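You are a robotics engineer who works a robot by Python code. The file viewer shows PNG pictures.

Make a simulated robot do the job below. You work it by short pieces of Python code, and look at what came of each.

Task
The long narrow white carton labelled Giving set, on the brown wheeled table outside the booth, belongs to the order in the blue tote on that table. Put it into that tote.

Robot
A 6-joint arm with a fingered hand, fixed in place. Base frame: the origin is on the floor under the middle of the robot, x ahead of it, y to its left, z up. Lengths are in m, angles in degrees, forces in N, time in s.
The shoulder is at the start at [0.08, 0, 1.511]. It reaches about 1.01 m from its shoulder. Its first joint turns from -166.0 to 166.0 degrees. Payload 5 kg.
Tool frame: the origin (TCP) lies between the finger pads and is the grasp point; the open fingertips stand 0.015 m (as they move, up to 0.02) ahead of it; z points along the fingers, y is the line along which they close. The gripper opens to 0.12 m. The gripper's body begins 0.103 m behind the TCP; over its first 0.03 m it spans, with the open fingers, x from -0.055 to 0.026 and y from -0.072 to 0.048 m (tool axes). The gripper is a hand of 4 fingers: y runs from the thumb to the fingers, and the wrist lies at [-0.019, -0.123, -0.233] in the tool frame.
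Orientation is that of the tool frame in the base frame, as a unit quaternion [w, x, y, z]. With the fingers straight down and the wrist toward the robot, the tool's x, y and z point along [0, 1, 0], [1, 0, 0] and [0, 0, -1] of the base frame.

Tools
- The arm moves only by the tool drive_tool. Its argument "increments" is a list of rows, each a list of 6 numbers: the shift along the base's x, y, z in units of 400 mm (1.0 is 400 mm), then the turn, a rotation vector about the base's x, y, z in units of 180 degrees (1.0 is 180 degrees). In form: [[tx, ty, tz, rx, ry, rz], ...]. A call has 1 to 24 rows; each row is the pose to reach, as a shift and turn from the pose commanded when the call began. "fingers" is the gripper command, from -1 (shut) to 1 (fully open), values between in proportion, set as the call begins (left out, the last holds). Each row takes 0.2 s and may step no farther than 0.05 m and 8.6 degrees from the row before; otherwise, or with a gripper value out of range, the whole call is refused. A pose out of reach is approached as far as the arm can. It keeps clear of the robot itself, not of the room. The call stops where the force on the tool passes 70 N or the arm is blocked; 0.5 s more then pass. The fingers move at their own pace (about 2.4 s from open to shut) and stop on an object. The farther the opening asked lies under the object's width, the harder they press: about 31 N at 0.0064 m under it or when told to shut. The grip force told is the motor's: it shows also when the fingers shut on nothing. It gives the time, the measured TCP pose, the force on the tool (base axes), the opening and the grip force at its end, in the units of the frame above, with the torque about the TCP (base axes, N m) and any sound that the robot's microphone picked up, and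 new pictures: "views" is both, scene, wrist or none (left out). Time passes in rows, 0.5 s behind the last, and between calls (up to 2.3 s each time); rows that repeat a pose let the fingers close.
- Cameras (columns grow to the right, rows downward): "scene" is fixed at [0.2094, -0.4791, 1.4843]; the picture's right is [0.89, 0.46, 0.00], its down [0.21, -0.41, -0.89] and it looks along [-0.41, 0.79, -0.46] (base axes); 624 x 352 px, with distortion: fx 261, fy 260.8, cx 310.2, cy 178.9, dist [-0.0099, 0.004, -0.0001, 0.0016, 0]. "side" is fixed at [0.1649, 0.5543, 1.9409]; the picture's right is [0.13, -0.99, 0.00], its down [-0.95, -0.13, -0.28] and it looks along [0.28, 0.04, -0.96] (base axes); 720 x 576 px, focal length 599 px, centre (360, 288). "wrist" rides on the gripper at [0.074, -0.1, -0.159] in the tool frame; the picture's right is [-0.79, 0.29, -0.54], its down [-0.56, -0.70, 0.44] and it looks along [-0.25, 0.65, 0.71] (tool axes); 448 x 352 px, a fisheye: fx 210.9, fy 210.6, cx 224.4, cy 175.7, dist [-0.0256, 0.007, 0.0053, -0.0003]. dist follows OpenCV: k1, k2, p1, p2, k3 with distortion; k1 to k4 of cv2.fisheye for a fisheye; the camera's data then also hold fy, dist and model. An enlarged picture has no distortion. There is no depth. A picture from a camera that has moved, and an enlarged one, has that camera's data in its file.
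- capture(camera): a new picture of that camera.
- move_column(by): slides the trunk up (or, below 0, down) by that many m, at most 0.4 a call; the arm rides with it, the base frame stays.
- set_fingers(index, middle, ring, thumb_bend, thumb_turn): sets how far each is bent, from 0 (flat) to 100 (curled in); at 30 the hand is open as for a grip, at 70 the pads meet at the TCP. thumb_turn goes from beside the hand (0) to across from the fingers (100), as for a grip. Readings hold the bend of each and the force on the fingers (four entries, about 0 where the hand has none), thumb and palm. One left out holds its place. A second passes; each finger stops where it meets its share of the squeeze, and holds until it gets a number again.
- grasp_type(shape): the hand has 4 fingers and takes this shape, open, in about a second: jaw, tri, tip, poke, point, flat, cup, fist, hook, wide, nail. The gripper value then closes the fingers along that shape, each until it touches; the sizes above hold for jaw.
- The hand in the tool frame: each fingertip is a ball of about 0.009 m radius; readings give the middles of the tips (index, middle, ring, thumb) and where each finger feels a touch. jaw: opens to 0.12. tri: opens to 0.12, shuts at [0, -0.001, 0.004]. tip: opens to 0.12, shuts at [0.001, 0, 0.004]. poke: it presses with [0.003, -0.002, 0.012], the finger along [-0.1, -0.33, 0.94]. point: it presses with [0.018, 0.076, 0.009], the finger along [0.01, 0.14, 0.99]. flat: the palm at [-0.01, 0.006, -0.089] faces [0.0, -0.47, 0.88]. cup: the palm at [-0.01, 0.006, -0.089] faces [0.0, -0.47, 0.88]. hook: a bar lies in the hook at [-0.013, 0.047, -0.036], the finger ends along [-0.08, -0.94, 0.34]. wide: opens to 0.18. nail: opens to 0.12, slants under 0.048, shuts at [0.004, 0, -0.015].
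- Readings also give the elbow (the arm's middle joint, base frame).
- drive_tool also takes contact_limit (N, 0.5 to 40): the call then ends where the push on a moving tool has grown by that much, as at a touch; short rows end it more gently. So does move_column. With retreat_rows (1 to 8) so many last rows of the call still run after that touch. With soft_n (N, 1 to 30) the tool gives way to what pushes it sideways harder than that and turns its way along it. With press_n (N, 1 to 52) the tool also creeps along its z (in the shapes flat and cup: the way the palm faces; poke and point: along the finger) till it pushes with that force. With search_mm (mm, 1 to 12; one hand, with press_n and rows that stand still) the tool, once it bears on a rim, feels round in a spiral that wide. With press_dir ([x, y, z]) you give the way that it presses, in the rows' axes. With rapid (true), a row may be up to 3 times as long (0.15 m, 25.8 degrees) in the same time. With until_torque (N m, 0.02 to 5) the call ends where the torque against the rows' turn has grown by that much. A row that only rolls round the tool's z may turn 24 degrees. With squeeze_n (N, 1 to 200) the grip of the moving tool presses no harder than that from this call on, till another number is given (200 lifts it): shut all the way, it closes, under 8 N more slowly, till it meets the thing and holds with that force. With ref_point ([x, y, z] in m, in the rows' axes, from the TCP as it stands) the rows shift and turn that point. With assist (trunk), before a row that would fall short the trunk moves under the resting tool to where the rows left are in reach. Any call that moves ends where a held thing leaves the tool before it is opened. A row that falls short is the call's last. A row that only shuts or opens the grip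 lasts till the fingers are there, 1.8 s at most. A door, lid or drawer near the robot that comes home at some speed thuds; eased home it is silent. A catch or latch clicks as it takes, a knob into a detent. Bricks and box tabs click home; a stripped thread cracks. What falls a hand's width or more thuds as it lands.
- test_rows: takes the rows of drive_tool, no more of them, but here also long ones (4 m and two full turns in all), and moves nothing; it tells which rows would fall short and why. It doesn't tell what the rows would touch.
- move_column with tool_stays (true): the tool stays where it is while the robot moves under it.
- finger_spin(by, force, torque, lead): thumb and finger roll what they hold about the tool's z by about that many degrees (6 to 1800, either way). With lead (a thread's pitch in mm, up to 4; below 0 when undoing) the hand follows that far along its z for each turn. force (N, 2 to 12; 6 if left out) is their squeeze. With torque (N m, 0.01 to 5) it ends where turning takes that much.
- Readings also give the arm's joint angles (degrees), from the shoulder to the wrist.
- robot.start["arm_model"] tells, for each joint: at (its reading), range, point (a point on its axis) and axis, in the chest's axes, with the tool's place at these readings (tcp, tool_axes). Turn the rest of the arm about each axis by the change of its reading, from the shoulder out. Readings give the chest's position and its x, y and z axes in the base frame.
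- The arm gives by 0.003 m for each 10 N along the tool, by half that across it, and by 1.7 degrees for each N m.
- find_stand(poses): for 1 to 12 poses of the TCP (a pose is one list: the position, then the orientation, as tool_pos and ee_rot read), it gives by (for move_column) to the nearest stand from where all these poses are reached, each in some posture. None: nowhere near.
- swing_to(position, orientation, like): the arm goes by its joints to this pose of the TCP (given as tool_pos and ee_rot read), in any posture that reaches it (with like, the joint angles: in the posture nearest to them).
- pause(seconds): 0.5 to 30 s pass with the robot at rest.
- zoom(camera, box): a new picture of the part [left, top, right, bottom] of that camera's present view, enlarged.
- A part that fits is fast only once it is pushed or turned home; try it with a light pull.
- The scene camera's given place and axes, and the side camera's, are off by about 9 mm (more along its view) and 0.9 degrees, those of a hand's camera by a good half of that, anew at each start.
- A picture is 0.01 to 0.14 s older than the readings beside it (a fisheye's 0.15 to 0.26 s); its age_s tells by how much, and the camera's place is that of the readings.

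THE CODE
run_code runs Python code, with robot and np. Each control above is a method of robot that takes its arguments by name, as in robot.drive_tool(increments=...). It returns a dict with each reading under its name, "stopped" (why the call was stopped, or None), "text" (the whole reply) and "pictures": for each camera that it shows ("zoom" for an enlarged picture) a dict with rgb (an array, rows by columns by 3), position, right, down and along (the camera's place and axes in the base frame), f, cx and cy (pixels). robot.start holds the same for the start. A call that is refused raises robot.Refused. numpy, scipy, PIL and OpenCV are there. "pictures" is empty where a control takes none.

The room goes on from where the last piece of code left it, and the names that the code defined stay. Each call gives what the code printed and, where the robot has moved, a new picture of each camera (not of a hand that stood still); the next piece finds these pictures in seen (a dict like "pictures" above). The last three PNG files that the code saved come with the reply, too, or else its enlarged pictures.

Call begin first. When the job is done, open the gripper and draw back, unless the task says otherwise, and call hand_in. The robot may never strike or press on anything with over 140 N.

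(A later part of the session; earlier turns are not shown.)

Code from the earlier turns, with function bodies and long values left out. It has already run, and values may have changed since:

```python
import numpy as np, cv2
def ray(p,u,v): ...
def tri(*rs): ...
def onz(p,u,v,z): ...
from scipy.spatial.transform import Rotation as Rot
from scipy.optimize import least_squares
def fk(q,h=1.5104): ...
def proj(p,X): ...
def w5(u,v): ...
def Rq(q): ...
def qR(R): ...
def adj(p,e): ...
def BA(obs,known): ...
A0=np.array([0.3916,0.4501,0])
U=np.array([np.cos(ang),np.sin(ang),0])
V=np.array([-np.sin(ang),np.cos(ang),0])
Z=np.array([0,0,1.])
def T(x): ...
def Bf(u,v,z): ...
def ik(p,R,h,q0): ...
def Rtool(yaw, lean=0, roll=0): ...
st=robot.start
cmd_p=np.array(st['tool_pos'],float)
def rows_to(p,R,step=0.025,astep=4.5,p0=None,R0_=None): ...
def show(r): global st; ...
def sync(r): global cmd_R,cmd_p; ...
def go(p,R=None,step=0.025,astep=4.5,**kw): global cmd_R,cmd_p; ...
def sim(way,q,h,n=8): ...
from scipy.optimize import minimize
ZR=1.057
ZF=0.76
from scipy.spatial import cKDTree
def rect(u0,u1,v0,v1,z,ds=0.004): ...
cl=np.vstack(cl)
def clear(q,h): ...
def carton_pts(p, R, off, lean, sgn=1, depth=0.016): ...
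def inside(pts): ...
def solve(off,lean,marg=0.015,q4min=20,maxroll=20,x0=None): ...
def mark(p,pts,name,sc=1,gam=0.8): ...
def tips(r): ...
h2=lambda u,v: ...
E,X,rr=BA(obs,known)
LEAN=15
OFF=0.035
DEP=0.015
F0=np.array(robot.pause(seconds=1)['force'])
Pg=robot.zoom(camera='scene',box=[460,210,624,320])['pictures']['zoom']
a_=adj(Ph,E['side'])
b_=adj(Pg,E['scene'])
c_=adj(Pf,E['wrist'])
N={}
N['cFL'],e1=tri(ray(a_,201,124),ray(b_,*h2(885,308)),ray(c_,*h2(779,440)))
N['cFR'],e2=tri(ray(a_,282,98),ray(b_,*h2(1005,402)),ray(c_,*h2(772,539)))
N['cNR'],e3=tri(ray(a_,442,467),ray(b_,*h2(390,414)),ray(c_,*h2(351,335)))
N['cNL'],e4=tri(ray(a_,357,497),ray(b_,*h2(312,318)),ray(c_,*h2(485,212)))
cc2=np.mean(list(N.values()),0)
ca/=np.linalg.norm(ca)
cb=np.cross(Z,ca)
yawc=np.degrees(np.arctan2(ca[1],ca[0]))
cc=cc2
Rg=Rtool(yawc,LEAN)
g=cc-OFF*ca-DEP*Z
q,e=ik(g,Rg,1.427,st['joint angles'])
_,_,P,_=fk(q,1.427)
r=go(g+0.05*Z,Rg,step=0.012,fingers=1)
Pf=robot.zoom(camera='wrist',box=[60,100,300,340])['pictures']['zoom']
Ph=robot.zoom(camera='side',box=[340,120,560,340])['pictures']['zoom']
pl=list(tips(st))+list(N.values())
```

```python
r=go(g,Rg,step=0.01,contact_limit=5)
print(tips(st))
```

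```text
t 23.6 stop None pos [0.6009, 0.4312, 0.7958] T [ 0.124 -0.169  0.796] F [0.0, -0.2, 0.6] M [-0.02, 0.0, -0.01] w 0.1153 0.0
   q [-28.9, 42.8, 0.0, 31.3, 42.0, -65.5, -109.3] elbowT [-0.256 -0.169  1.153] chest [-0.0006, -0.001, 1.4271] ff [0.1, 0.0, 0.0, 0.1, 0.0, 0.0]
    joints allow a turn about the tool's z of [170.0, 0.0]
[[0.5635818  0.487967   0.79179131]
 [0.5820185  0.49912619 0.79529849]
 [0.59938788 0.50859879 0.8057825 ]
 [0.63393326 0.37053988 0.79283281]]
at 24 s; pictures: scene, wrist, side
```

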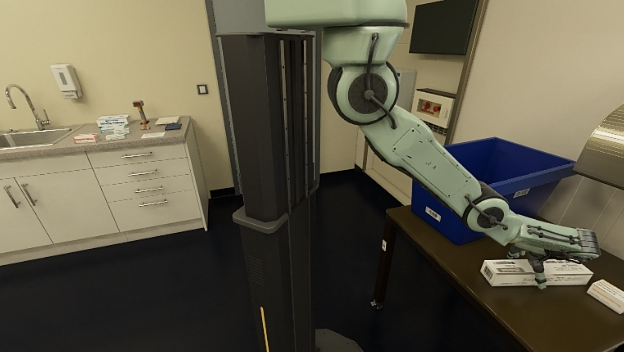

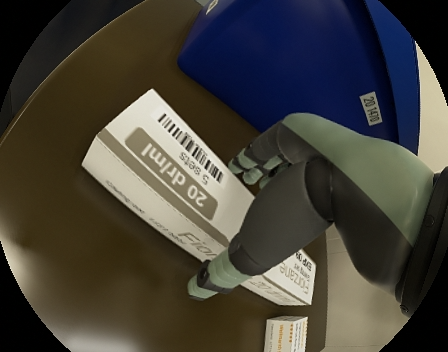

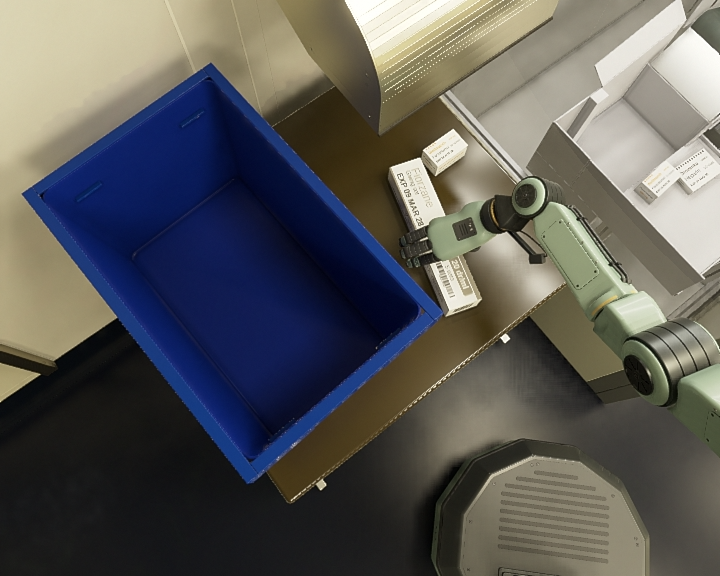

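```python
r=go(g-0.003*Z,Rg,step=0.01)
r=robot.drive_tool(increments=[[0]*6]*10,fingers=-1,squeeze_n=18);show(r);print(r['bend'],r['fingertips']);print(tips(r))
```

```text
t 24.2 stop None pos [0.6009, 0.4288, 0.7905] T [ 0.122 -0.171  0.79 ] F [0.1, 0.3, 0.1] M [-0.02, -0.02, -0.03] w 0.1153 0.1
   q [-28.8, 43.4, 0.0, 29.4, 42.4, -64.6, -110.3] elbowT [-0.25  -0.171  1.157] chest [-0.0004, -0.0009, 1.4271] ff [0.0, 0.1, 0.0, 0.0, 0.1, 0.0]
    joints allow a turn about the tool's z of [170.0, 0.0]
t 27.9 stop None pos [0.6007, 0.4289, 0.7906] T [ 0.122 -0.171  0.791] F [0.7, 0.5, -0.2] M [-0.03, -0.05, 0.06] w 0.0625 18.0
   q [-28.8, 43.4, 0.0, 29.4, 42.3, -64.7, -110.3] elbowT [-0.25  -0.171  1.157] chest [-0.0006, -0.0008, 1.4271] ff [9.3, 4.9, 2.3, 0.1, 16.2, 0.0]
    mean force [0.08, 0.2, 0.14]
    touch [[0.0079, 0.0343, 0.0047], [-0.0139, 0.0333, 0.0045], [-0.0358, 0.0334, 0.0002], [0.0004, -0.0338, 0.0035]]
    joints allow a turn about the tool's z of [170.0, 0.0]
[49.0, 49.0, 49.0, 50.0, 100.0] [[0.0078, 0.04, 0.0053], [-0.0141, 0.0416, 0.0064], [-0.0356, 0.0414, 0.0004], [-0.0002, -0.0415, 0.0037]]
[[0.57633253 0.46129312 0.78382933]
 [0.59449504 0.47279874 0.7884254 ]
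 [0.6115833  0.48161709 0.79976198]
 [0.62130345 0.39289598 0.78670279]]
at 28 s; pictures: scene, wrist, side
```

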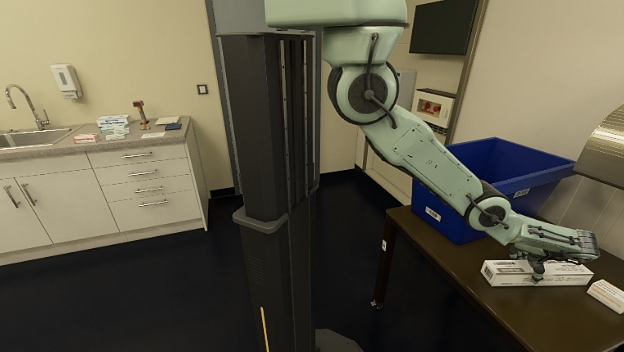

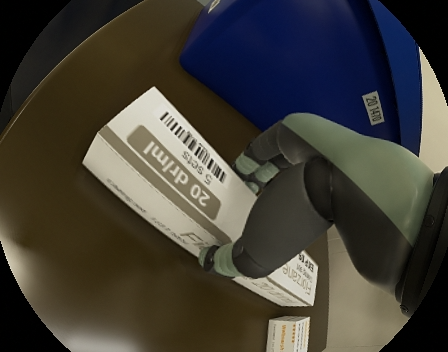

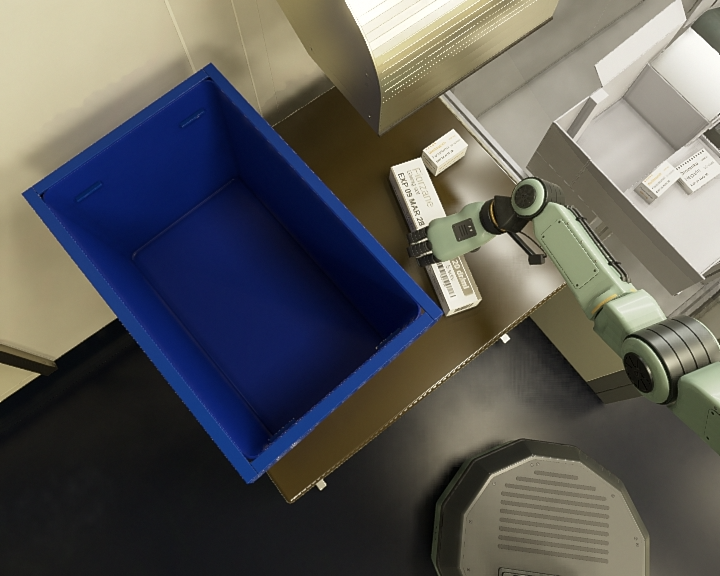

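```python
gp=np.array(st['tool_pos']);gR=Rq(st['ee_rot']);Wg=seen['wrist']
box=np.array([cc+sx*0.165*ca+sy*0.034*cb-sz*0.055*Z for sx in(-1,1) for sy in(-1,1) for sz in(0,1)])
boxT=(box-gp)@gR
r=go(cmd_p+0.035*Z+0.004*cb,step=0.005)
r=robot.pause(seconds=1.5);show(r)
def boxnow(r=None):
    r=r or st
    return np.array(r['tool_pos'])+boxT@Rq(r['ee_rot']).T
Pg=robot.zoom(camera='scene',box=[460,200,624,310])['pictures']['zoom']
mark(adj(Pg,E['scene']),boxnow(),'b.png',2)
```

```text
t 30.0 stop None pos [0.5991, 0.4344, 0.8253] T [ 0.125 -0.166  0.825] F [0.3, -0.8, -1.3] M [-0.03, 0.06, 0.01] w 0.0619 18.0
   q [-29.2, 39.7, 0.0, 42.8, 39.7, -71.8, -103.0] elbowT [-0.27  -0.161  1.14 ] chest [-0.0004, -0.0007, 1.4271] ff [9.6, 5.1, 2.5, 0.0, 17.2, 0.0]
    touch [[0.008, 0.0352, 0.0042], [-0.0146, 0.0345, 0.0048], [-0.0358, 0.0341, 0.0005], [0.0003, -0.034, 0.0037]]
    joints allow a turn about the tool's z of [180.0, -10.0]
t 31.5 stop None pos [0.5992, 0.4344, 0.8253] T [ 0.126 -0.166  0.825] F [-0.2, -0.5, -1.6] M [-0.03, 0.11, -0.02] w 0.0616 18.1
   q [-29.2, 39.7, 0.0, 42.8, 39.7, -71.8, -103.1] elbowT [-0.27  -0.161  1.14 ] chest [-0.0004, -0.0007, 1.4271] ff [9.7, 5.1, 2.5, 0.1, 17.2, 0.0]
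    mean force [-0.13, 0.1, -1.99]
    touch [[0.0078, 0.0345, 0.0049], [-0.0141, 0.0347, 0.0054], [-0.0353, 0.0342, 0.0013], [0.0009, -0.0344, 0.0033]]
at 31 s; pictures: scene, wrist, side, b.png
```

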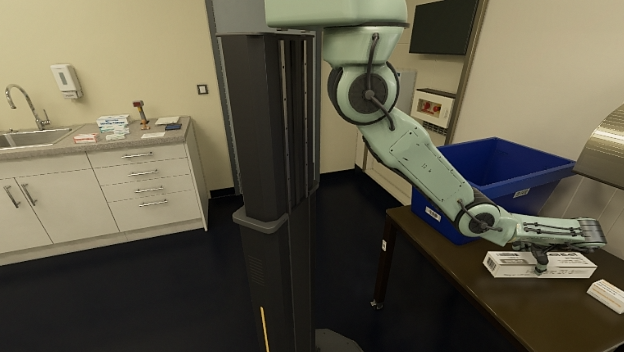

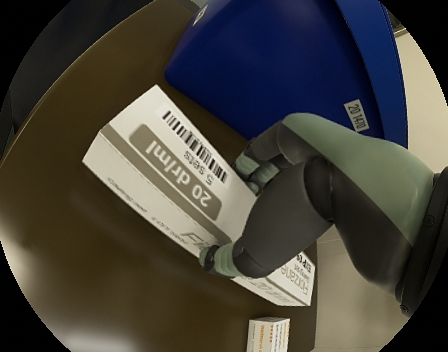

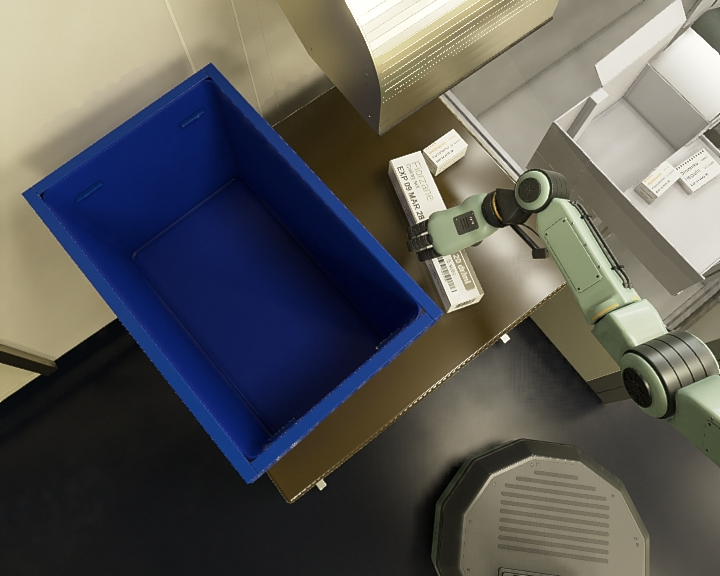

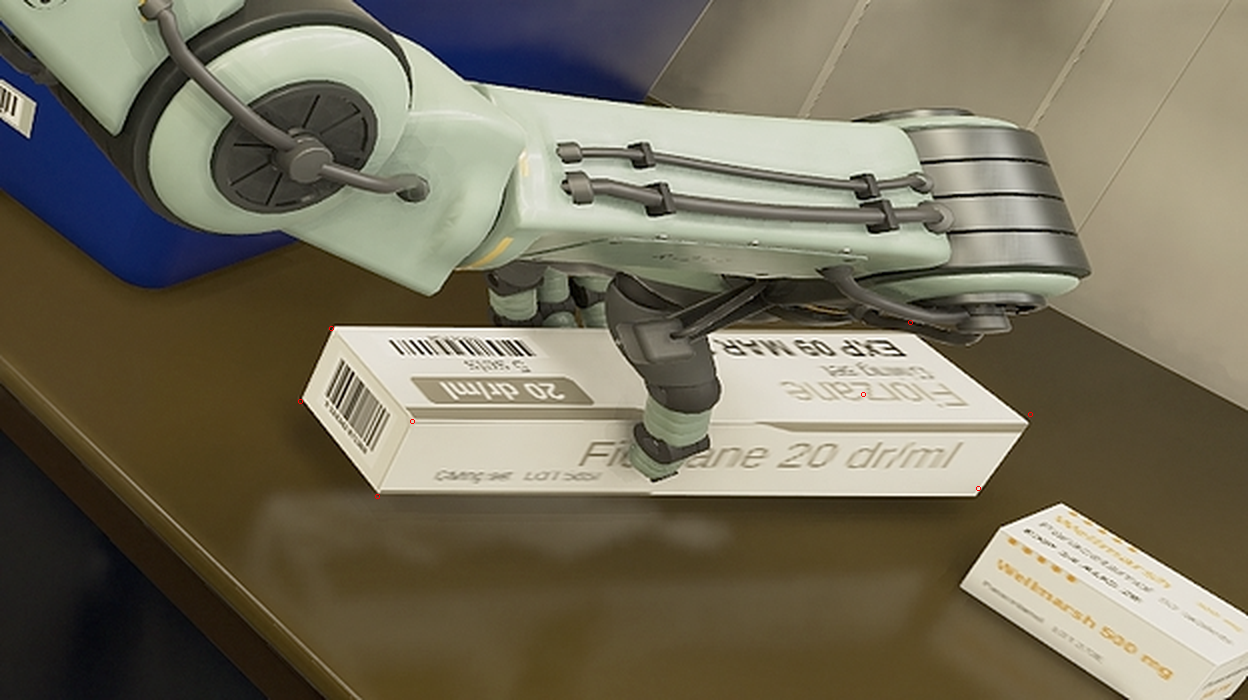

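```python
r=go(cmd_p+0.035*Z,step=0.01)
r=go(Bf(-0.01,-0.16,0.93),step=0.015)
r=go(Bf(-0.02,-0.155,1.03),step=0.015)
clB=A0+(cl[:,:1]*0.593/0.584)*U+(cl[:,1:2]*0.379/0.374-0.009)*V+cl[:,2:]*Z;tree=cKDTree(clB)
def inside(pts):
    t=np.c_[(pts-A0)@U,(pts-A0)@V,pts[:,2]];k=np.clip((ZR-t[:,2])/(ZR-ZF),0,1)
    return np.min([t[:,0]-(0.02+0.035*k),0.57-0.028*k-t[:,0],t[:,1]-(0.010+0.034*k),0.349-0.028*k-t[:,1]])
def solve2(q4,marg=0.01,maxroll=20,q0=[-61,61,0,20,15,-65,-88],h0=1.35):
    def un(x): return np.array([x[0],x[1],0,q4/100,x[2],x[3],x[4]])*100,x[5]
    def cp(x):
        q,h=un(x);p,R,P,_=fk(q,h);return q,h,p,R,P,p+boxT@R.T
    def obj(x):
        c=cp(x)[5];return 10*(c[:,2].mean()+0.25*abs(c[:4,2].mean()-c[4:,2].mean()))
    def con(x):
        q,h,p,R,P,c=cp(x);d=clear(q,h)
        return 10*np.r_[d['fore']-marg,d['wrist']-0.015,d['cam']-0.015,d['hand']-0.015,inside(c)-0.015,c[:,2]-ZF,0.1*(np.sin(np.radians(maxroll))-abs(R[2,1]))]
    x=np.r_[np.array(q0)[[0,1,4,5,6]]/100,h0]
    s=minimize(obj,x,constraints={'type':'ineq','fun':con},bounds=[(a-.25,a+.25) for a in x[:5]]+[(1.25,1.45)],method='SLSQP',options=dict(maxiter=200,eps=3e-4))
    q,h,p,R,P,c=cp(s.x)
    print('q4',q4,'roll',maxroll,'mid drop %.3f'%(c[:,2].mean()-ZF-0.0275),'ok',con(s.x).min().round(3),'q',q.round(1),'h %.3f'%h,'tcp',T(p),'wr',T(P[5]),'zs',(c[1::2,2]-ZF).round(3),{k:round(v,3) for k,v in clear(q,h).items()},round(inside(c),3))
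    return q,h
sols={}
for q4 in (22,17,13,4):
    for mr in (12,20): sols[q4,mr]=solve2(q4,maxroll=mr)
```

```text
t 32.7 stop None pos [0.5982, 0.4327, 0.8615] T [ 0.124 -0.166  0.862] F [0.4, -0.6, -1.6] M [-0.03, 0.05, 0.0] w 0.0616 18.4
   q [-29.1, 37.8, 0.0, 52.3, 38.4, -77.7, -98.1] elbowT [-0.279 -0.158  1.131] chest [-0.0001, -0.0002, 1.4266] ff [9.6, 5.1, 2.4, 0.1, 17.2, 0.0]
    touch [[0.0074, 0.035, 0.0046], [-0.0142, 0.0339, 0.0048], [-0.0359, 0.0345, 0.0006], [0.0003, -0.0342, 0.0039]]
    joints allow a turn about the tool's z of [200.0, -30.0]
t 35.4 stop None pos [0.5029, 0.3358, 0.9286] T [-0.012 -0.159  0.929] F [-0.1, -0.9, -1.8] M [-0.03, 0.1, 0.01] w 0.0619 17.8
   q [-24.6, 18.5, 0.0, 95.8, 39.1, -99.4, -86.5] elbowT [-0.392 -0.132  1.051] chest [-0.0003, -0.0005, 1.4266] ff [9.3, 5.2, 3.1, 0.0, 17.5, 0.0]
    touch [[0.008, 0.0348, 0.005], [-0.014, 0.0341, 0.005], [-0.0351, 0.0339, -0.0003], [0.0003, -0.0334, 0.0039]]
    joints allow a turn about the tool's z of [180.0, -30.0]
t 37.2 stop None pos [0.4934, 0.3305, 1.0305] T [-0.022 -0.155  1.03 ] F [-0.4, -0.4, -2.3] M [-0.07, 0.09, 0.0] w 0.062 18.3
   q [-24.7, 23.3, 0.0, 107.1, 42.1, -111.7, -75.6] elbowT [-0.365 -0.147  1.069] chest [-0.0001, -0.0004, 1.4266] ff [9.9, 4.9, 2.6, 0.1, 17.5, 0.0]
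    touch [[0.0062, 0.0351, 0.0051], [-0.0142, 0.0337, 0.0045], [-0.0355, 0.0337, 0.0004], [0.0002, -0.0335, 0.0042]]
    joints allow a turn about the tool's z of [160.0, 0.0]
q4 22 roll 12 mid drop 0.041 ok 0.0 q [-59.9  60.6   0.   22.   23.1 -64.7 -86.9] h 1.336 tcp [0.195 0.143 0.837] wr [0.148 0.074 1.087] zs [0.049 0.034 0.049 0.034] {'fore': np.float64(0.01), 'wrist': 0.015, 'cam': np.float64(0.015), 'hand': np.float64(0.039)} 0.015
q4 22 roll 20 mid drop 0.170 ok -0.231 q [-74.  74.   0.  22.   2. -78. -75.] h 1.298 tcp [0.187 0.253 0.963] wr [0.128 0.255 1.22 ] zs [0.179 0.146 0.202 0.169] {'fore': np.float64(0.11), 'wrist': 0.134, 'cam': np.float64(0.055), 'hand': np.float64(-0.008)} 0.025
q4 17 roll 12 mid drop 0.035 ok 0.0 q [-60.1  62.6   0.   17.   22.7 -60.9 -85. ] h 1.332 tcp [0.199 0.143 0.83 ] wr [0.149 0.077 1.081] zs [0.043 0.028 0.043 0.028] {'fore': np.float64(0.01), 'wrist': 0.015, 'cam': np.float64(0.015), 'hand': np.float64(0.039)} 0.017
q4 17 roll 20 mid drop 0.029 ok -0.0 q [-60.3  63.6   0.   17.   15.1 -64.7 -85.9] h 1.322 tcp [0.196 0.114 0.824] wr [0.152 0.08  1.082] zs [0.042 0.018 0.042 0.018] {'fore': np.float64(0.01), 'wrist': 0.018, 'cam': np.float64(0.018), 'hand': np.float64(0.015)} 0.015
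q4 13 roll 12 mid drop 0.030 ok -0.0 q [-60.2  64.5   0.   13.   23.4 -59.2 -86.9] h 1.327 tcp [0.198 0.146 0.825] wr [0.149 0.079 1.076] zs [0.038 0.023 0.038 0.023] {'fore': np.float64(0.01), 'wrist': 0.015, 'cam': np.float64(0.015), 'hand': np.float64(0.041)} 0.016
q4 13 roll 20 mid drop 0.023 ok -0.001 q [-60.2  65.4   0.   13.   15.9 -63.1 -88.8] h 1.317 tcp [0.195 0.114 0.819] wr [0.153 0.079 1.077] zs [0.037 0.013 0.037 0.013] {'fore': np.float64(0.01), 'wrist': 0.016, 'cam': np.float64(0.018), 'hand': np.float64(0.015)} 0.015
q4 4 roll 12 mid drop -0.059 ok -1.241 q [-61.  61.   0.   4.  15. -65. -88.] h 1.350 tcp [0.081 0.097 0.746] wr [0.107 0.079 1.008] zs [ 0.001 -0.027 -0.083 -0.111] {'fore': np.float64(-0.032), 'wrist': 0.009, 'cam': np.float64(0.0), 'hand': np.float64(-0.009)} -0.109
q4 4 roll 20 mid drop -0.059 ok -1.243 q [-61.  61.   0.   4.  15. -65. -88.] h 1.350 tcp [0.08  0.097 0.745] wr [0.107 0.079 1.007] zs [ 0.    -0.027 -0.084 -0.112] {'fore': np.float64(-0.031), 'wrist': 0.009, 'cam': np.float64(0.001), 'hand': np.float64(-0.009)} -0.109
at 37 s; pictures: scene, wrist, side
```

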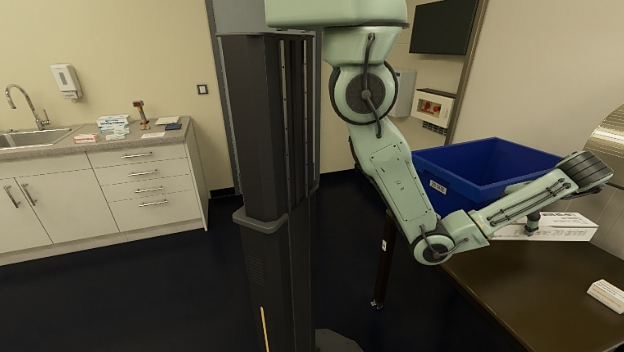

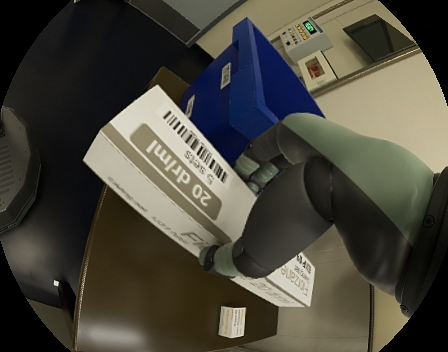

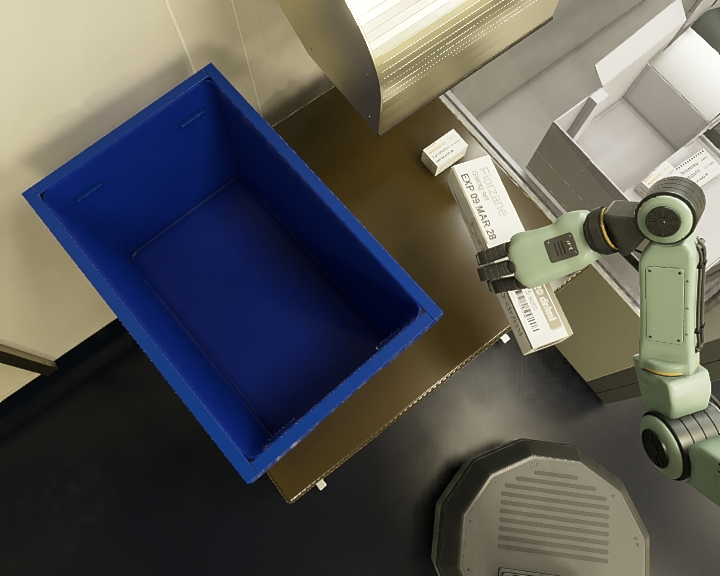

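```python
r=robot.move_column(by=0.122);sync(r);show(r)
qs,hs=sols[17,20];qs=qs.copy();qs[0]-=0.8
ps_,Rs_,Ps_,_=fk(qs,hs);print(T(ps_),clear(qs,hs),inside(ps_+boxT@Rs_.T),[T(x) for x in ps_+boxT@Rs_.T])
H=r['chest position'][2]
wa=(Bf(-0.01,0.13,1.16),Rtool(38,15));wb=(Bf(0.17,0.13,1.16),Rs_)
sim([wa,wb,(ps_+(H-hs)*Z,Rs_)],st['joint angles'],H,3)
t=robot.test_rows(increments=rows_to(*wa,step=0.015));print(t['text'])
if 'every row' in t['text']:
    r=go(*wa,step=0.015)
    print([T(x) for x in boxnow()])
```

```text
t 39.2 stop None pos [0.4941, 0.3306, 1.1511] T [-0.022 -0.156  1.151] F [-1.3, 0.0, -1.5] M [-0.05, 0.11, -0.04] w 0.062 18.3
   q [-24.7, 23.5, 0.0, 107.2, 42.1, -111.9, -75.4] elbowT [-0.364 -0.145  1.186] chest [0.0013, 0.0006, 1.5457] ff [10.1, 4.9, 2.4, 0.0, 17.3, 0.0]
    touch [[0.0068, 0.0358, 0.0049], [-0.0137, 0.0343, 0.0053], [-0.0345, 0.0353, 0.0008], [-0.0001, -0.0338, 0.0038]]
[0.193 0.124 0.824] {'fore': np.float64(0.009666455390745739), 'wrist': 0.026979868198055153, 'cam': np.float64(0.01576968495450631), 'hand': np.float64(0.02519149099402774)} 0.01288888202493478 [array([0.064, 0.108, 0.854]), array([0.063, 0.089, 0.802]), array([0.068, 0.171, 0.83 ]), array([0.067, 0.152, 0.778]), array([0.393, 0.087, 0.854]), array([0.392, 0.068, 0.802]), array([0.398, 0.15 , 0.83 ]), array([0.396, 0.131, 0.778])]
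[ -36.   22.    0.  111.   39. -110.  -70.] 0.0 tcp [-0.018 -0.061  1.154] el [-0.363 -0.106  1.181] wr [-0.094 -0.168  1.383]
[ -47.   22.    0.  112.   35. -107.  -64.] 0.0 tcp [-0.014  0.035  1.157] el [-0.357 -0.069  1.182] wr [-0.084 -0.076  1.387]
[ -58.   24.    0.  108.   30. -103.  -60.] 0.0 tcp [-0.01  0.13  1.16] el [-0.346 -0.03   1.189] wr [-0.073  0.017  1.39 ]
[ -60.   33.    0.   94.   25. -103.  -66.] 0.0 tcp [0.05 0.13 1.16] el [-0.293 -0.015  1.226] wr [-0.006  0.042  1.403]
[-61.  43.   0.  77.  19. -99. -72.] 0.0 tcp [0.11 0.13 1.16] el [-0.245  0.001  1.275] wr [0.061 0.068 1.412]
[-62.  55.   0.  54.  13. -92. -78.] 0.0 tcp [0.17 0.13 1.16] el [-0.198  0.018  1.344] wr [0.127 0.095 1.418]
[-62.  55.   0.  47.  13. -86. -80.] 0.0 tcp [0.178 0.128 1.122] el [-0.197  0.016  1.345] wr [0.135 0.093 1.381]
[-61.  57.   0.  38.  14. -78. -82.] 0.0 tcp [0.185 0.126 1.085] el [-0.191  0.016  1.355] wr [0.142 0.091 1.343]
[-61.  64.   0.  17.  15. -65. -86.] 0.0 tcp [0.193 0.124 1.047] el [-0.171  0.018  1.399] wr [0.15  0.089 1.306]
every row is in reach
fingertips at the last pose, as now bent (base frame): [[0.257, 0.557, 1.154], [0.272, 0.571, 1.16], [0.287, 0.582, 1.17], [0.312, 0.497, 1.157]]
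t 43.8 stop None pos [0.2864, 0.5284, 1.1599] T [-0.011  0.131  1.16 ] F [0.3, 0.1, -1.9] M [-0.04, 0.08, -0.01] w 0.0618 18.0
   q [-58.4, 24.0, 0.0, 108.7, 30.4, -102.9, -59.6] elbowT [-0.346 -0.028  1.192] chest [0.0009, 0.0007, 1.5458] ff [9.7, 4.8, 2.9, 0.1, 17.2, 0.1]
    touch [[0.0067, 0.0349, 0.0052], [-0.0139, 0.0348, 0.0044], [-0.034, 0.0335, 0.0008], [-0.0003, -0.0346, 0.0036]]
    joints allow a turn about the tool's z of [140.0, -20.0]
[array([-0.142,  0.122,  1.18 ]), array([-0.143,  0.122,  1.125]), array([-0.13 ,  0.189,  1.179]), array([-0.13 ,  0.189,  1.124]), array([0.182, 0.06 , 1.179]), array([0.182, 0.06 , 1.124]), array([0.194, 0.127, 1.179]), array([0.194, 0.126, 1.124])]
at 44 s; pictures: scene, wrist, side
```

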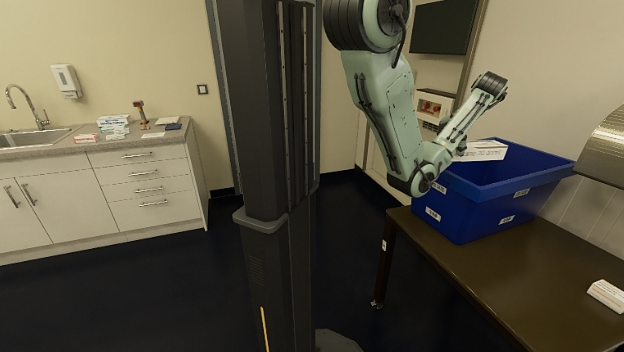

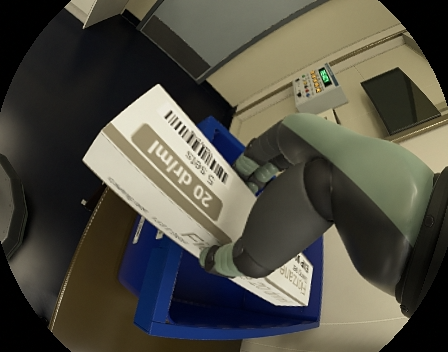

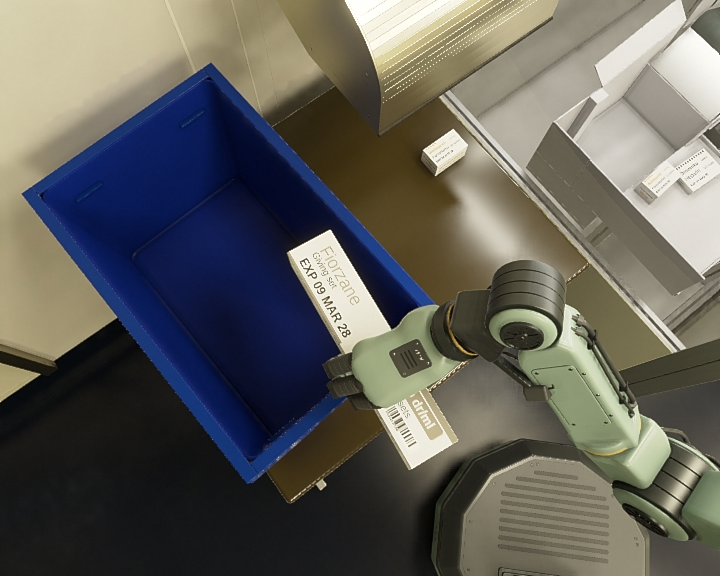

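```python
wb=(Bf(0.185,0.127,1.15),Rs_)
t=robot.test_rows(increments=rows_to(*wb,step=0.015,astep=3));print(t['text'])
r=go(*wb,step=0.015,astep=3)
H=st['chest position'][2]
wc=(ps_+(H-hs)*Z+0.002*Z,Rs_)
t=robot.test_rows(increments=rows_to(*wc,step=0.01));print(t['text'])
r=go(*wc,step=0.008)
print(clear(np.array(st['joint angles']),st['chest position'][2]),[T(x) for x in boxnow()])
Ph=robot.zoom(camera='side',box=[200,160,540,440])['pictures']['zoom']
Pg=robot.zoom(camera='scene',box=[400,40,590,230])['pictures']['zoom']
pl=list(boxnow())+[X[n] for n in('tNR','tNL','tFL','tFR')]
mark(adj(Ph,E['side']),pl,'a.png');mark(adj(Pg,E['scene']),pl,'b.png',2)
```

```text
every row is in reach
fingertips at the last pose, as now bent (base frame): [[0.388, 0.694, 1.131], [0.401, 0.71, 1.136], [0.412, 0.726, 1.146], [0.447, 0.645, 1.161]]
t 47.1 stop None pos [0.4184, 0.6718, 1.1513] T [0.184 0.127 1.151] F [-0.4, -0.9, -1.8] M [-0.08, 0.04, 0.03] w 0.0618 17.6
   q [-61.5, 57.6, 0.0, 47.3, 13.5, -88.1, -79.4] elbowT [-0.187  0.016  1.363] chest [0.001, 0.0004, 1.5458] ff [10.1, 5.0, 3.0, 0.0, 17.4, 0.0]
    touch [[0.0068, 0.0349, 0.0051], [-0.0143, 0.0354, 0.0052], [-0.0345, 0.0334, 0.0003], [-0.0002, -0.0344, 0.0041]]
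    joints allow a turn about the tool's z of [150.0, -10.0]
every row is in reach
fingertips at the last pose, as now bent (base frame): [[0.396, 0.698, 1.03], [0.409, 0.714, 1.035], [0.419, 0.73, 1.045], [0.454, 0.649, 1.061]]
t 50.2 stop None pos [0.4239, 0.6755, 1.0499] T [0.19  0.125 1.05 ] F [0.9, 0.6, -1.0] M [-0.06, 0.05, -0.04] w 0.0618 17.7
   q [-61.2, 60.5, 0.0, 23.4, 14.7, -67.8, -84.9] elbowT [-0.18   0.015  1.385] chest [0.0005, 0.0004, 1.5505] ff [10.0, 5.0, 2.8, 0.1, 17.3, 0.0]
    touch [[0.0069, 0.0346, 0.005], [-0.0144, 0.0349, 0.0044], [-0.0348, 0.0344, -0.0003], [-0.0001, -0.0346, 0.0041]]
    joints allow a turn about the tool's z of [130.0, 0.0]
{'fore': np.float64(0.22742599881186534), 'wrist': 0.20942599881186535, 'cam': np.float64(0.14363735423264384), 'hand': np.float64(0.059735307433390436)} [array([0.062, 0.109, 1.08 ]), array([0.06 , 0.09 , 1.028]), array([0.066, 0.172, 1.056]), array([0.064, 0.153, 1.005]), array([0.391, 0.088, 1.079]), array([0.39 , 0.069, 1.028]), array([0.395, 0.151, 1.056]), array([0.394, 0.132, 1.004])]
at 50 s; pictures: scene, wrist, side, a.png, b.png
```

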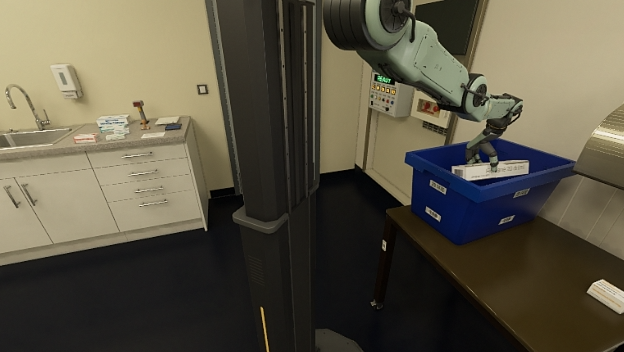

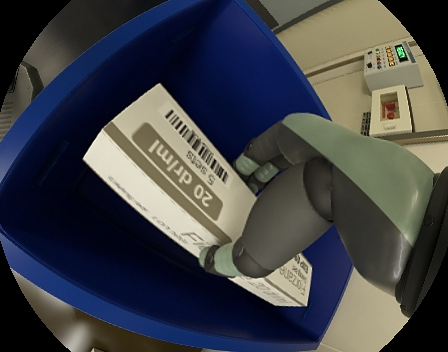

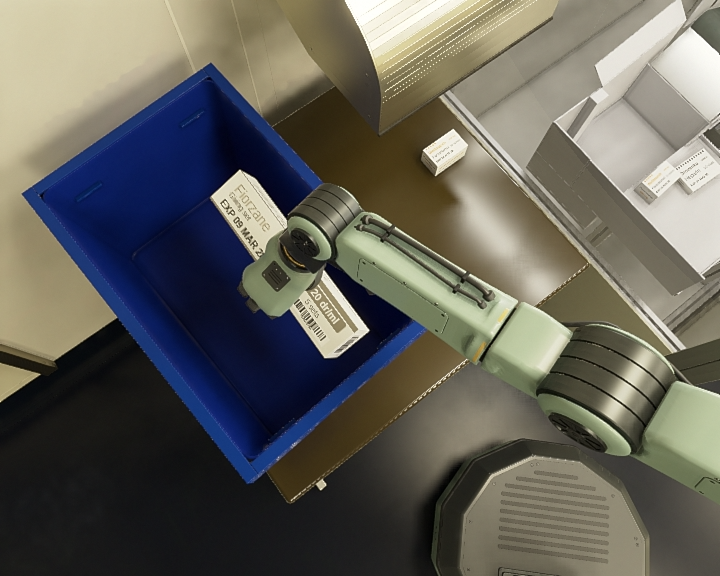

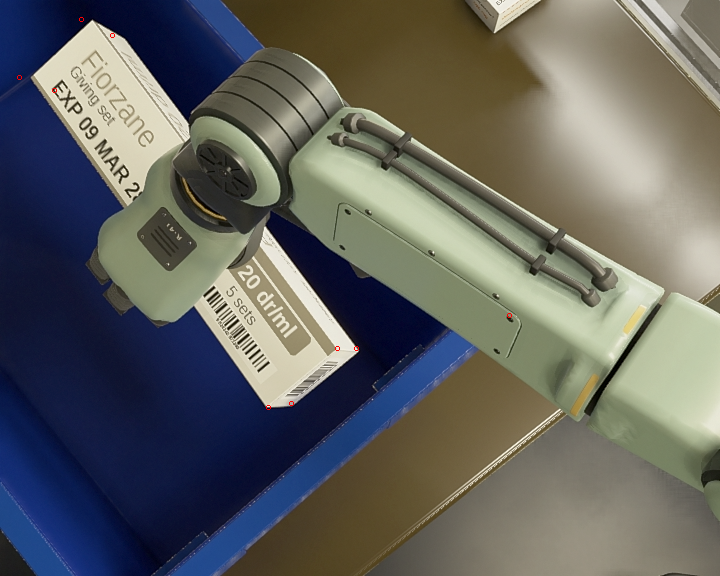

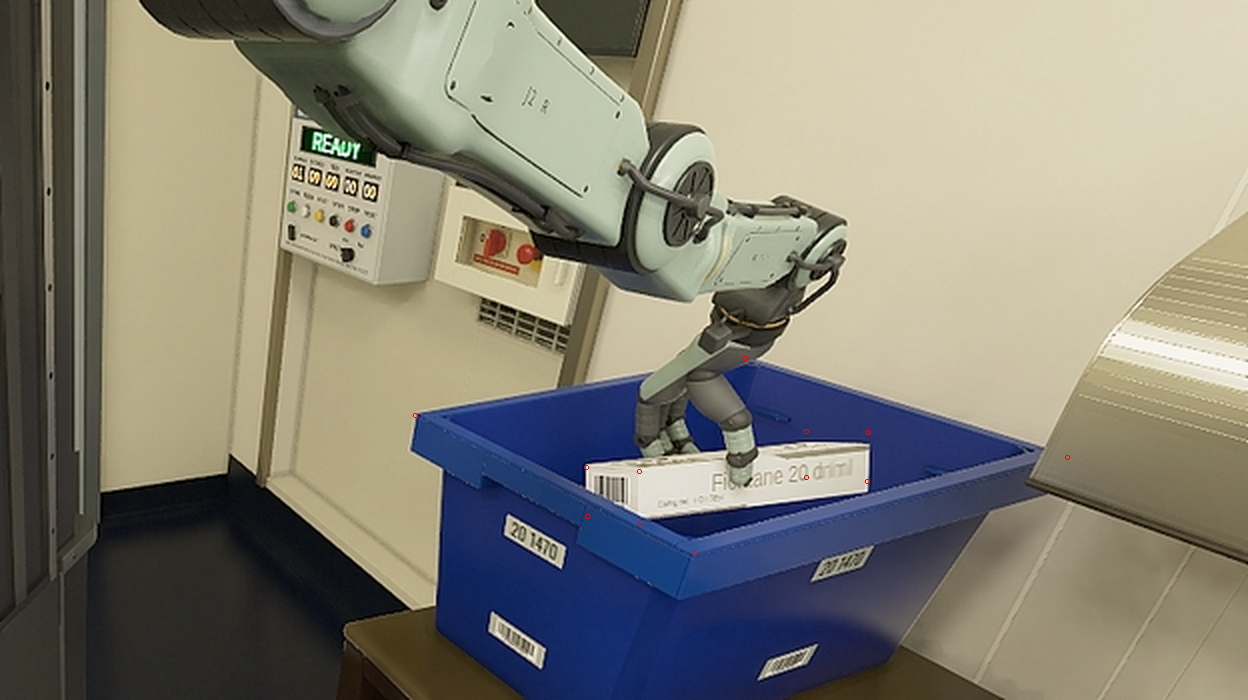

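```python
qn=np.array(st['joint angles']);Hn=st['chest position'][2]
p,R,P,_=fk(qn,Hn);print(p,st['tool_pos'],np.degrees(Rot.from_matrix(R@Rq(st['ee_rot']).T).as_rotvec()))
for q4 in (23.4,14,10,6,3):
    q=qn.copy();d=23.4-q4;q[3]=q4
    # same wrist height, same tool orientation
    def f(x):
        qq=q.copy();qq[[1,4,5,6]]=x;pp,RR,PP,_=fk(qq,Hn)
        return np.r_[(PP[5,2]-P[5,2])*10,Rot.from_matrix(RR@R.T).as_rotvec()]
    q[[1,4,5,6]]=least_squares(f,q[[1,4,5,6]]).x
    pp,RR,PP,_=fk(q,Hn)
    hh=Hn
    while clear(q,hh)['fore']>0.01: hh-=0.001
    print(q.round(1),T(pp),'h',round(hh,3),'lowest',((pp+boxT@RR.T)[1::2,2]+hh-Hn).round(3),{k:round(float(v),3) for k,v in clear(q,hh).items()})
    sols['s',q4]=(q,pp,RR)
Pf=robot.zoom(camera='wrist',box=[0,60,200,300])['pictures']['zoom']
ir=[Bf(u,v,z) for u,v,z in[(0.02,0.01,1.057),(0.02,0.1,1.057),(0.02,0.2,1.057),(0.1,0.01,1.057),(0,-0.009,1.057),(0,0.1,1.057),(0.055,0.044,0.76),(0.055,0.1,0.76),(0.055,0.2,0.76),(0.15,0.044,0.76)]]
mark(adj(Pf,E['wrist']),ir+list(boxnow()),'c.png',2,gam=0.5)
```

```text
[0.42313583 0.6747909  1.05111048] [0.4239, 0.6755, 1.0499] [ 0.1232611  -0.02529568  0.06697418]
[-61.2  60.5   0.   23.4  14.7 -67.8 -84.9] [0.189 0.125 1.051] h 1.332 lowest [0.81  0.787 0.81  0.787] {'fore': 0.01, 'wrist': 0.031, 'cam': 0.013, 'hand': 0.027}
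[-61.2  64.9   0.   14.   15.3 -62.9 -86.3] [0.193 0.126 1.051] h 1.32 lowest [0.798 0.775 0.798 0.775] {'fore': 0.01, 'wrist': 0.028, 'cam': 0.015, 'hand': 0.027}
[-61.2  66.7   0.   10.   15.6 -60.8 -87. ] [0.193 0.126 1.051] h 1.315 lowest [0.793 0.77  0.793 0.77 ] {'fore': 0.009, 'wrist': 0.026, 'cam': 0.015, 'hand': 0.026}
[-61.2  68.5   0.    6.   16.  -58.7 -87.7] [0.192 0.126 1.051] h 1.31 lowest [0.788 0.765 0.788 0.765] {'fore': 0.009, 'wrist': 0.025, 'cam': 0.013, 'hand': 0.025}
[-61.2  69.8   0.    3.   16.2 -57.1 -88.2] [0.191 0.125 1.051] h 1.307 lowest [0.785 0.762 0.785 0.762] {'fore': 0.01, 'wrist': 0.025, 'cam': 0.012, 'hand': 0.025}
at 50 s; pictures: c.png
```

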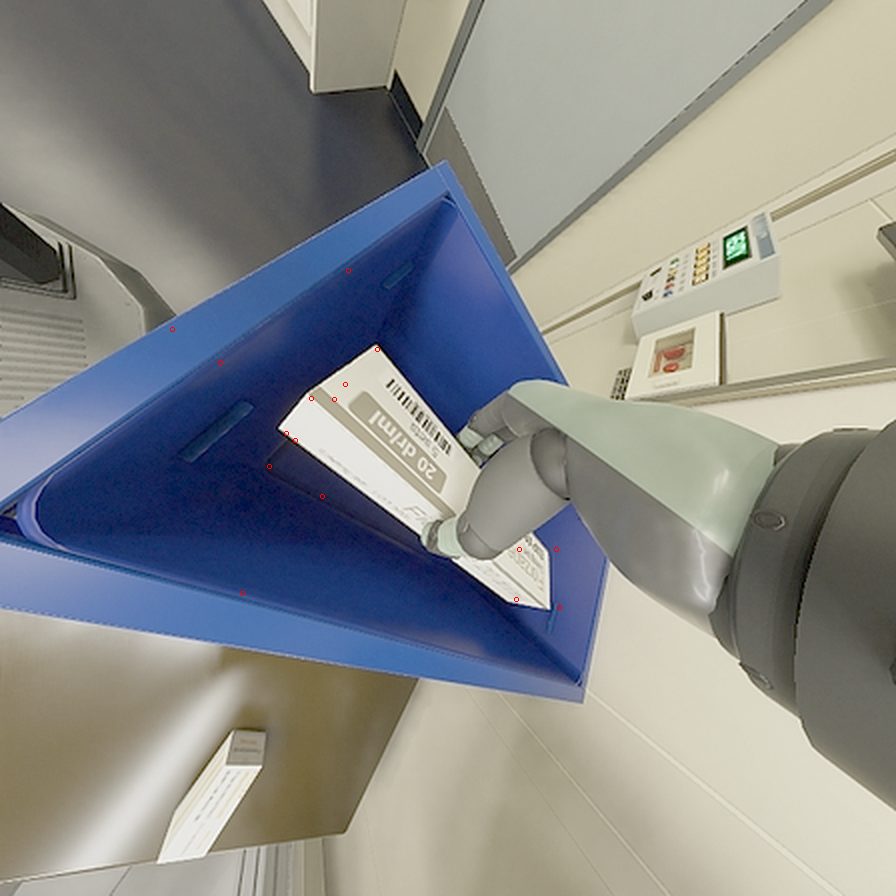

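```python
q,pp,RR=sols['s',6]
off_=np.array(st['tool_pos'])-p
try:
    r=robot.swing_to(position=[float(x) for x in pp+off_*0.5],orientation=qR(RR),like=[float(x) for x in q]);sync(r);show(r)
    r=robot.drive_tool(increments=[[0]*6]*6);show(r)
except robot.Refused as e: print('refused',e)
```

```text
t 51.0 stop None pos [0.4259, 0.6783, 1.0513] T [0.194 0.125 1.051] F [-0.2, 0.6, -2.1] M [-0.07, 0.08, -0.02] w 0.0618 17.9
   q [-61.2, 62.5, 0.0, 19.3, 14.9, -65.7, -85.5] elbowT [-0.175  0.017  1.396] chest [0.0006, 0.0006, 1.5505] ff [10.1, 4.9, 2.8, 0.0, 17.3, 0.0]
    touch [[0.0071, 0.0354, 0.0056], [-0.0138, 0.035, 0.005], [-0.0346, 0.0347, 0.0], [0.0, -0.0346, 0.0051]]
t 52.2 stop None pos [0.4258, 0.678, 1.051] T [0.194 0.125 1.051] F [-0.2, 0.5, -2.3] M [-0.08, 0.08, -0.01] w 0.0618 17.5
   q [-61.2, 62.4, 0.0, 19.4, 14.9, -65.8, -85.5] elbowT [-0.175  0.017  1.396] chest [0.0006, 0.0005, 1.5505] ff [10.1, 5.0, 2.9, 0.1, 17.2, 0.1]
    mean force [-0.03, -0.22, -2.15]
    touch [[0.0073, 0.035, 0.0053], [-0.0144, 0.035, 0.0054], [-0.0353, 0.0337, -0.0005], [0.0004, -0.034, 0.0039]]
    joints allow a turn about the tool's z of [130.0, 0.0]
at 52 s; pictures: scene, wrist, side
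```

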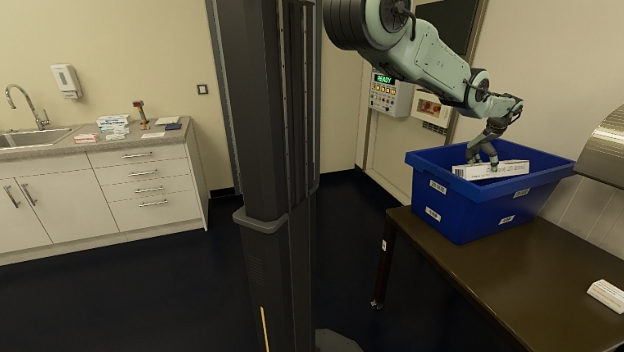

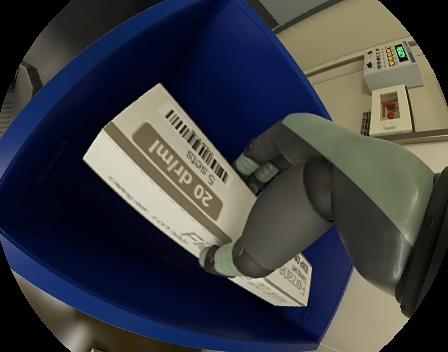

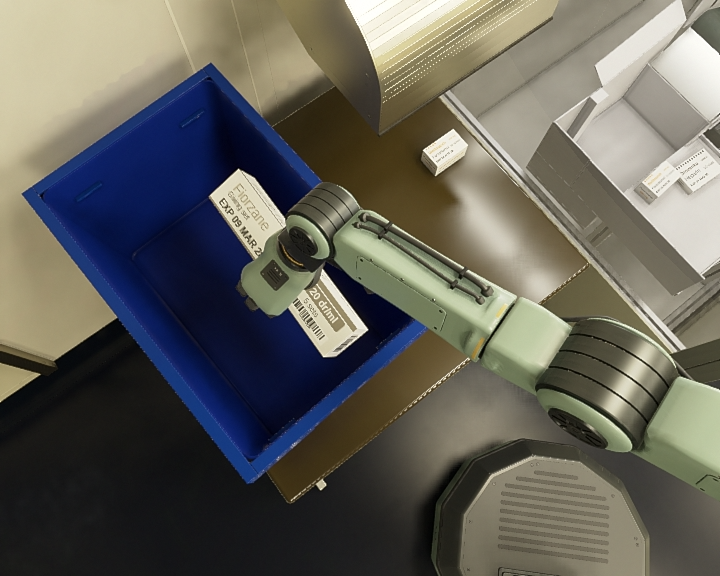

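```python
qn=np.array(st['joint angles']);p,R,P,_=fk(qn,st['chest position'][2]);dirr=(P[5]-P[1])/np.linalg.norm(P[5]-P[1])
try:
    r=robot.swing_to(position=[float(x) for x in np.array(st['tool_pos'])+0.0013*dirr],orientation=st['ee_rot'],like=[float(x) for x in sols['s',10][0]]);sync(r);show(r)
    r=robot.drive_tool(increments=[[0]*6]*6);show(r)
except robot.Refused as e: print('refused',e)
def clr(): 
    print({k:round(float(v),3) for k,v in clear(np.array(st['joint angles']),st['chest position'][2]).items()},'inside',round(inside(boxnow()),3),'low',boxnow()[1::2,2].round(3))
clr()
r=robot.move_column(by=-0.15,contact_limit=4);sync(r);show(r);clr()
```

```text
t 53.0 stop None pos [0.426, 0.6775, 1.0507] T [0.193 0.125 1.051] F [1.2, -0.2, -2.0] M [-0.05, 0.05, 0.0] w 0.0618 17.2
   q [-61.1, 63.3, 0.0, 17.5, 15.0, -64.8, -85.8] elbowT [-0.173  0.019  1.403] chest [0.0006, 0.0005, 1.5505] ff [10.1, 5.0, 2.8, 0.0, 17.3, 0.0]
    touch [[0.0074, 0.035, 0.0045], [-0.0144, 0.0356, 0.0057], [-0.034, 0.0338, 0.0004], [0.0, -0.0337, 0.0036]]
t 54.3 stop None pos [0.426, 0.6775, 1.0509] T [0.193 0.125 1.051] F [-0.2, 0.1, -2.3] M [-0.07, 0.07, -0.01] w 0.0618 18.2
   q [-61.1, 63.3, 0.0, 17.5, 15.0, -64.8, -85.8] elbowT [-0.173  0.019  1.403] chest [0.0006, 0.0005, 1.5505] ff [10.0, 5.0, 2.8, 0.1, 17.3, 0.0]
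    mean force [0.19, -0.12, -2.13]
    touch [[0.0073, 0.0352, 0.0051], [-0.0143, 0.0346, 0.0044], [-0.035, 0.034, 0.0002], [-0.0001, -0.0341, 0.0039]]
    joints allow a turn about the tool's z of [130.0, 0.0]
{'fore': 0.228, 'wrist': 0.21, 'cam': 0.145, 'hand': 0.059} inside 0.04 low [1.029 1.006 1.029 1.005]
t 64.7 stop None pos [0.4255, 0.677, 0.9017] T [0.193 0.125 0.902] F [0.2, 0.0, -1.8] M [-0.03, 0.04, 0.0] w 0.0618 18.0
   q [-61.1, 63.6, 0.0, 16.7, 15.1, -64.4, -86.0] elbowT [-0.171  0.017  1.256] chest [0.0006, 0.0003, 1.401] ff [9.5, 4.6, 3.0, 0.0, 16.5, 0.0]
    touch [[0.0086, 0.0341, 0.0049], [-0.014, 0.0344, 0.0056], [-0.0347, 0.034, 0.0003], [0.0002, -0.0344, 0.0039]]
{'fore': 0.086, 'wrist': 0.074, 'cam': 0.025, 'hand': 0.034} inside 0.022 low [0.88  0.856 0.88  0.856]
at 65 s; pictures: scene, wrist, side
```

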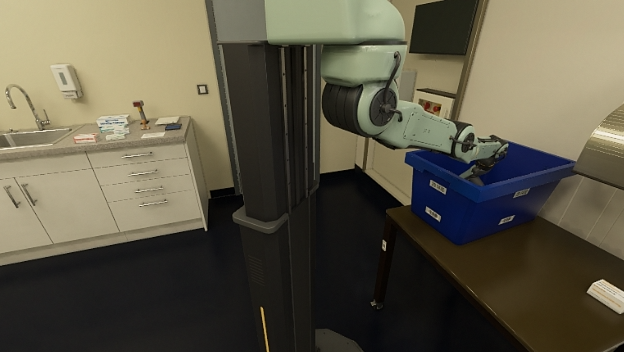

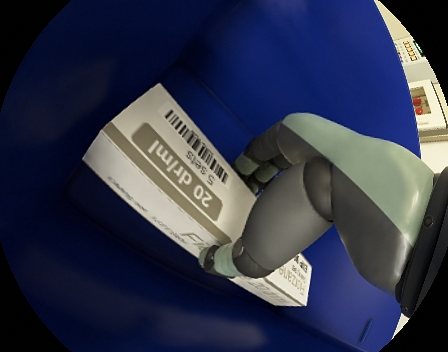

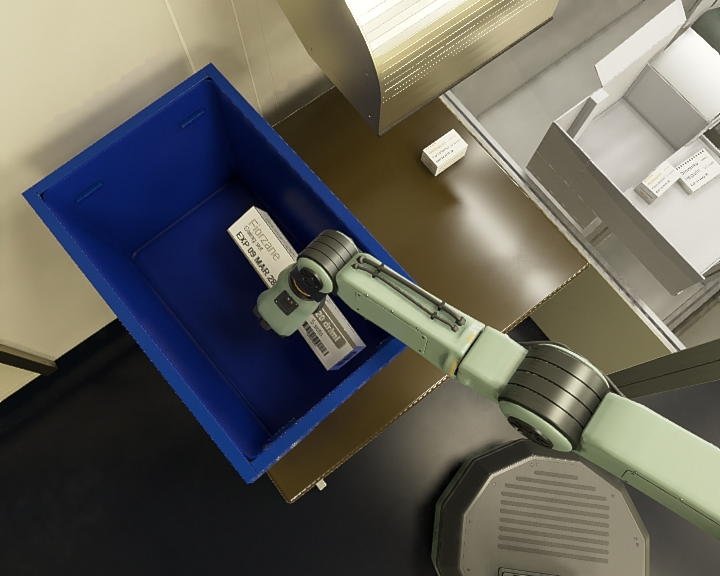

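```python
r=robot.move_column(by=-0.06,contact_limit=3);sync(r);show(r);clr()
Pg=robot.zoom(camera='scene',box=[400,115,530,205])['pictures']['zoom']
Ph=robot.zoom(camera='side',box=[200,180,500,420])['pictures']['zoom']
_,_,P,_=fk(np.array(st['joint angles']),st['chest position'][2])
mark(adj(Pg,E['scene']),[P[4],P[5],X['tNR']],'b.png',2,gam=0.6);mark(adj(Ph,E['side']),list(boxnow())+[P[4],P[5]],'a.png',1,gam=0.6)
```

```text
t 69.4 stop None pos [0.4263, 0.6769, 0.8407] T [0.193 0.124 0.841] F [-0.1, -0.5, -1.9] M [-0.05, 0.07, 0.03] w 0.0619 18.1
   q [-61.1, 63.5, 0.0, 16.7, 15.1, -64.2, -86.0] elbowT [-0.174  0.019  1.197] chest [-0.0, 0.0006, 1.3428] ff [10.0, 4.9, 2.3, 0.1, 16.6, 0.0]
    touch [[0.008, 0.0351, 0.0046], [-0.0138, 0.0348, 0.0047], [-0.0355, 0.0339, 0.0004], [0.0004, -0.0343, 0.0035]]
{'fore': 0.028, 'wrist': 0.034, 'cam': 0.017, 'hand': 0.027} inside 0.015 low [0.819 0.796 0.818 0.795]
at 69 s; pictures: scene, wrist, side, b.png, a.png
```

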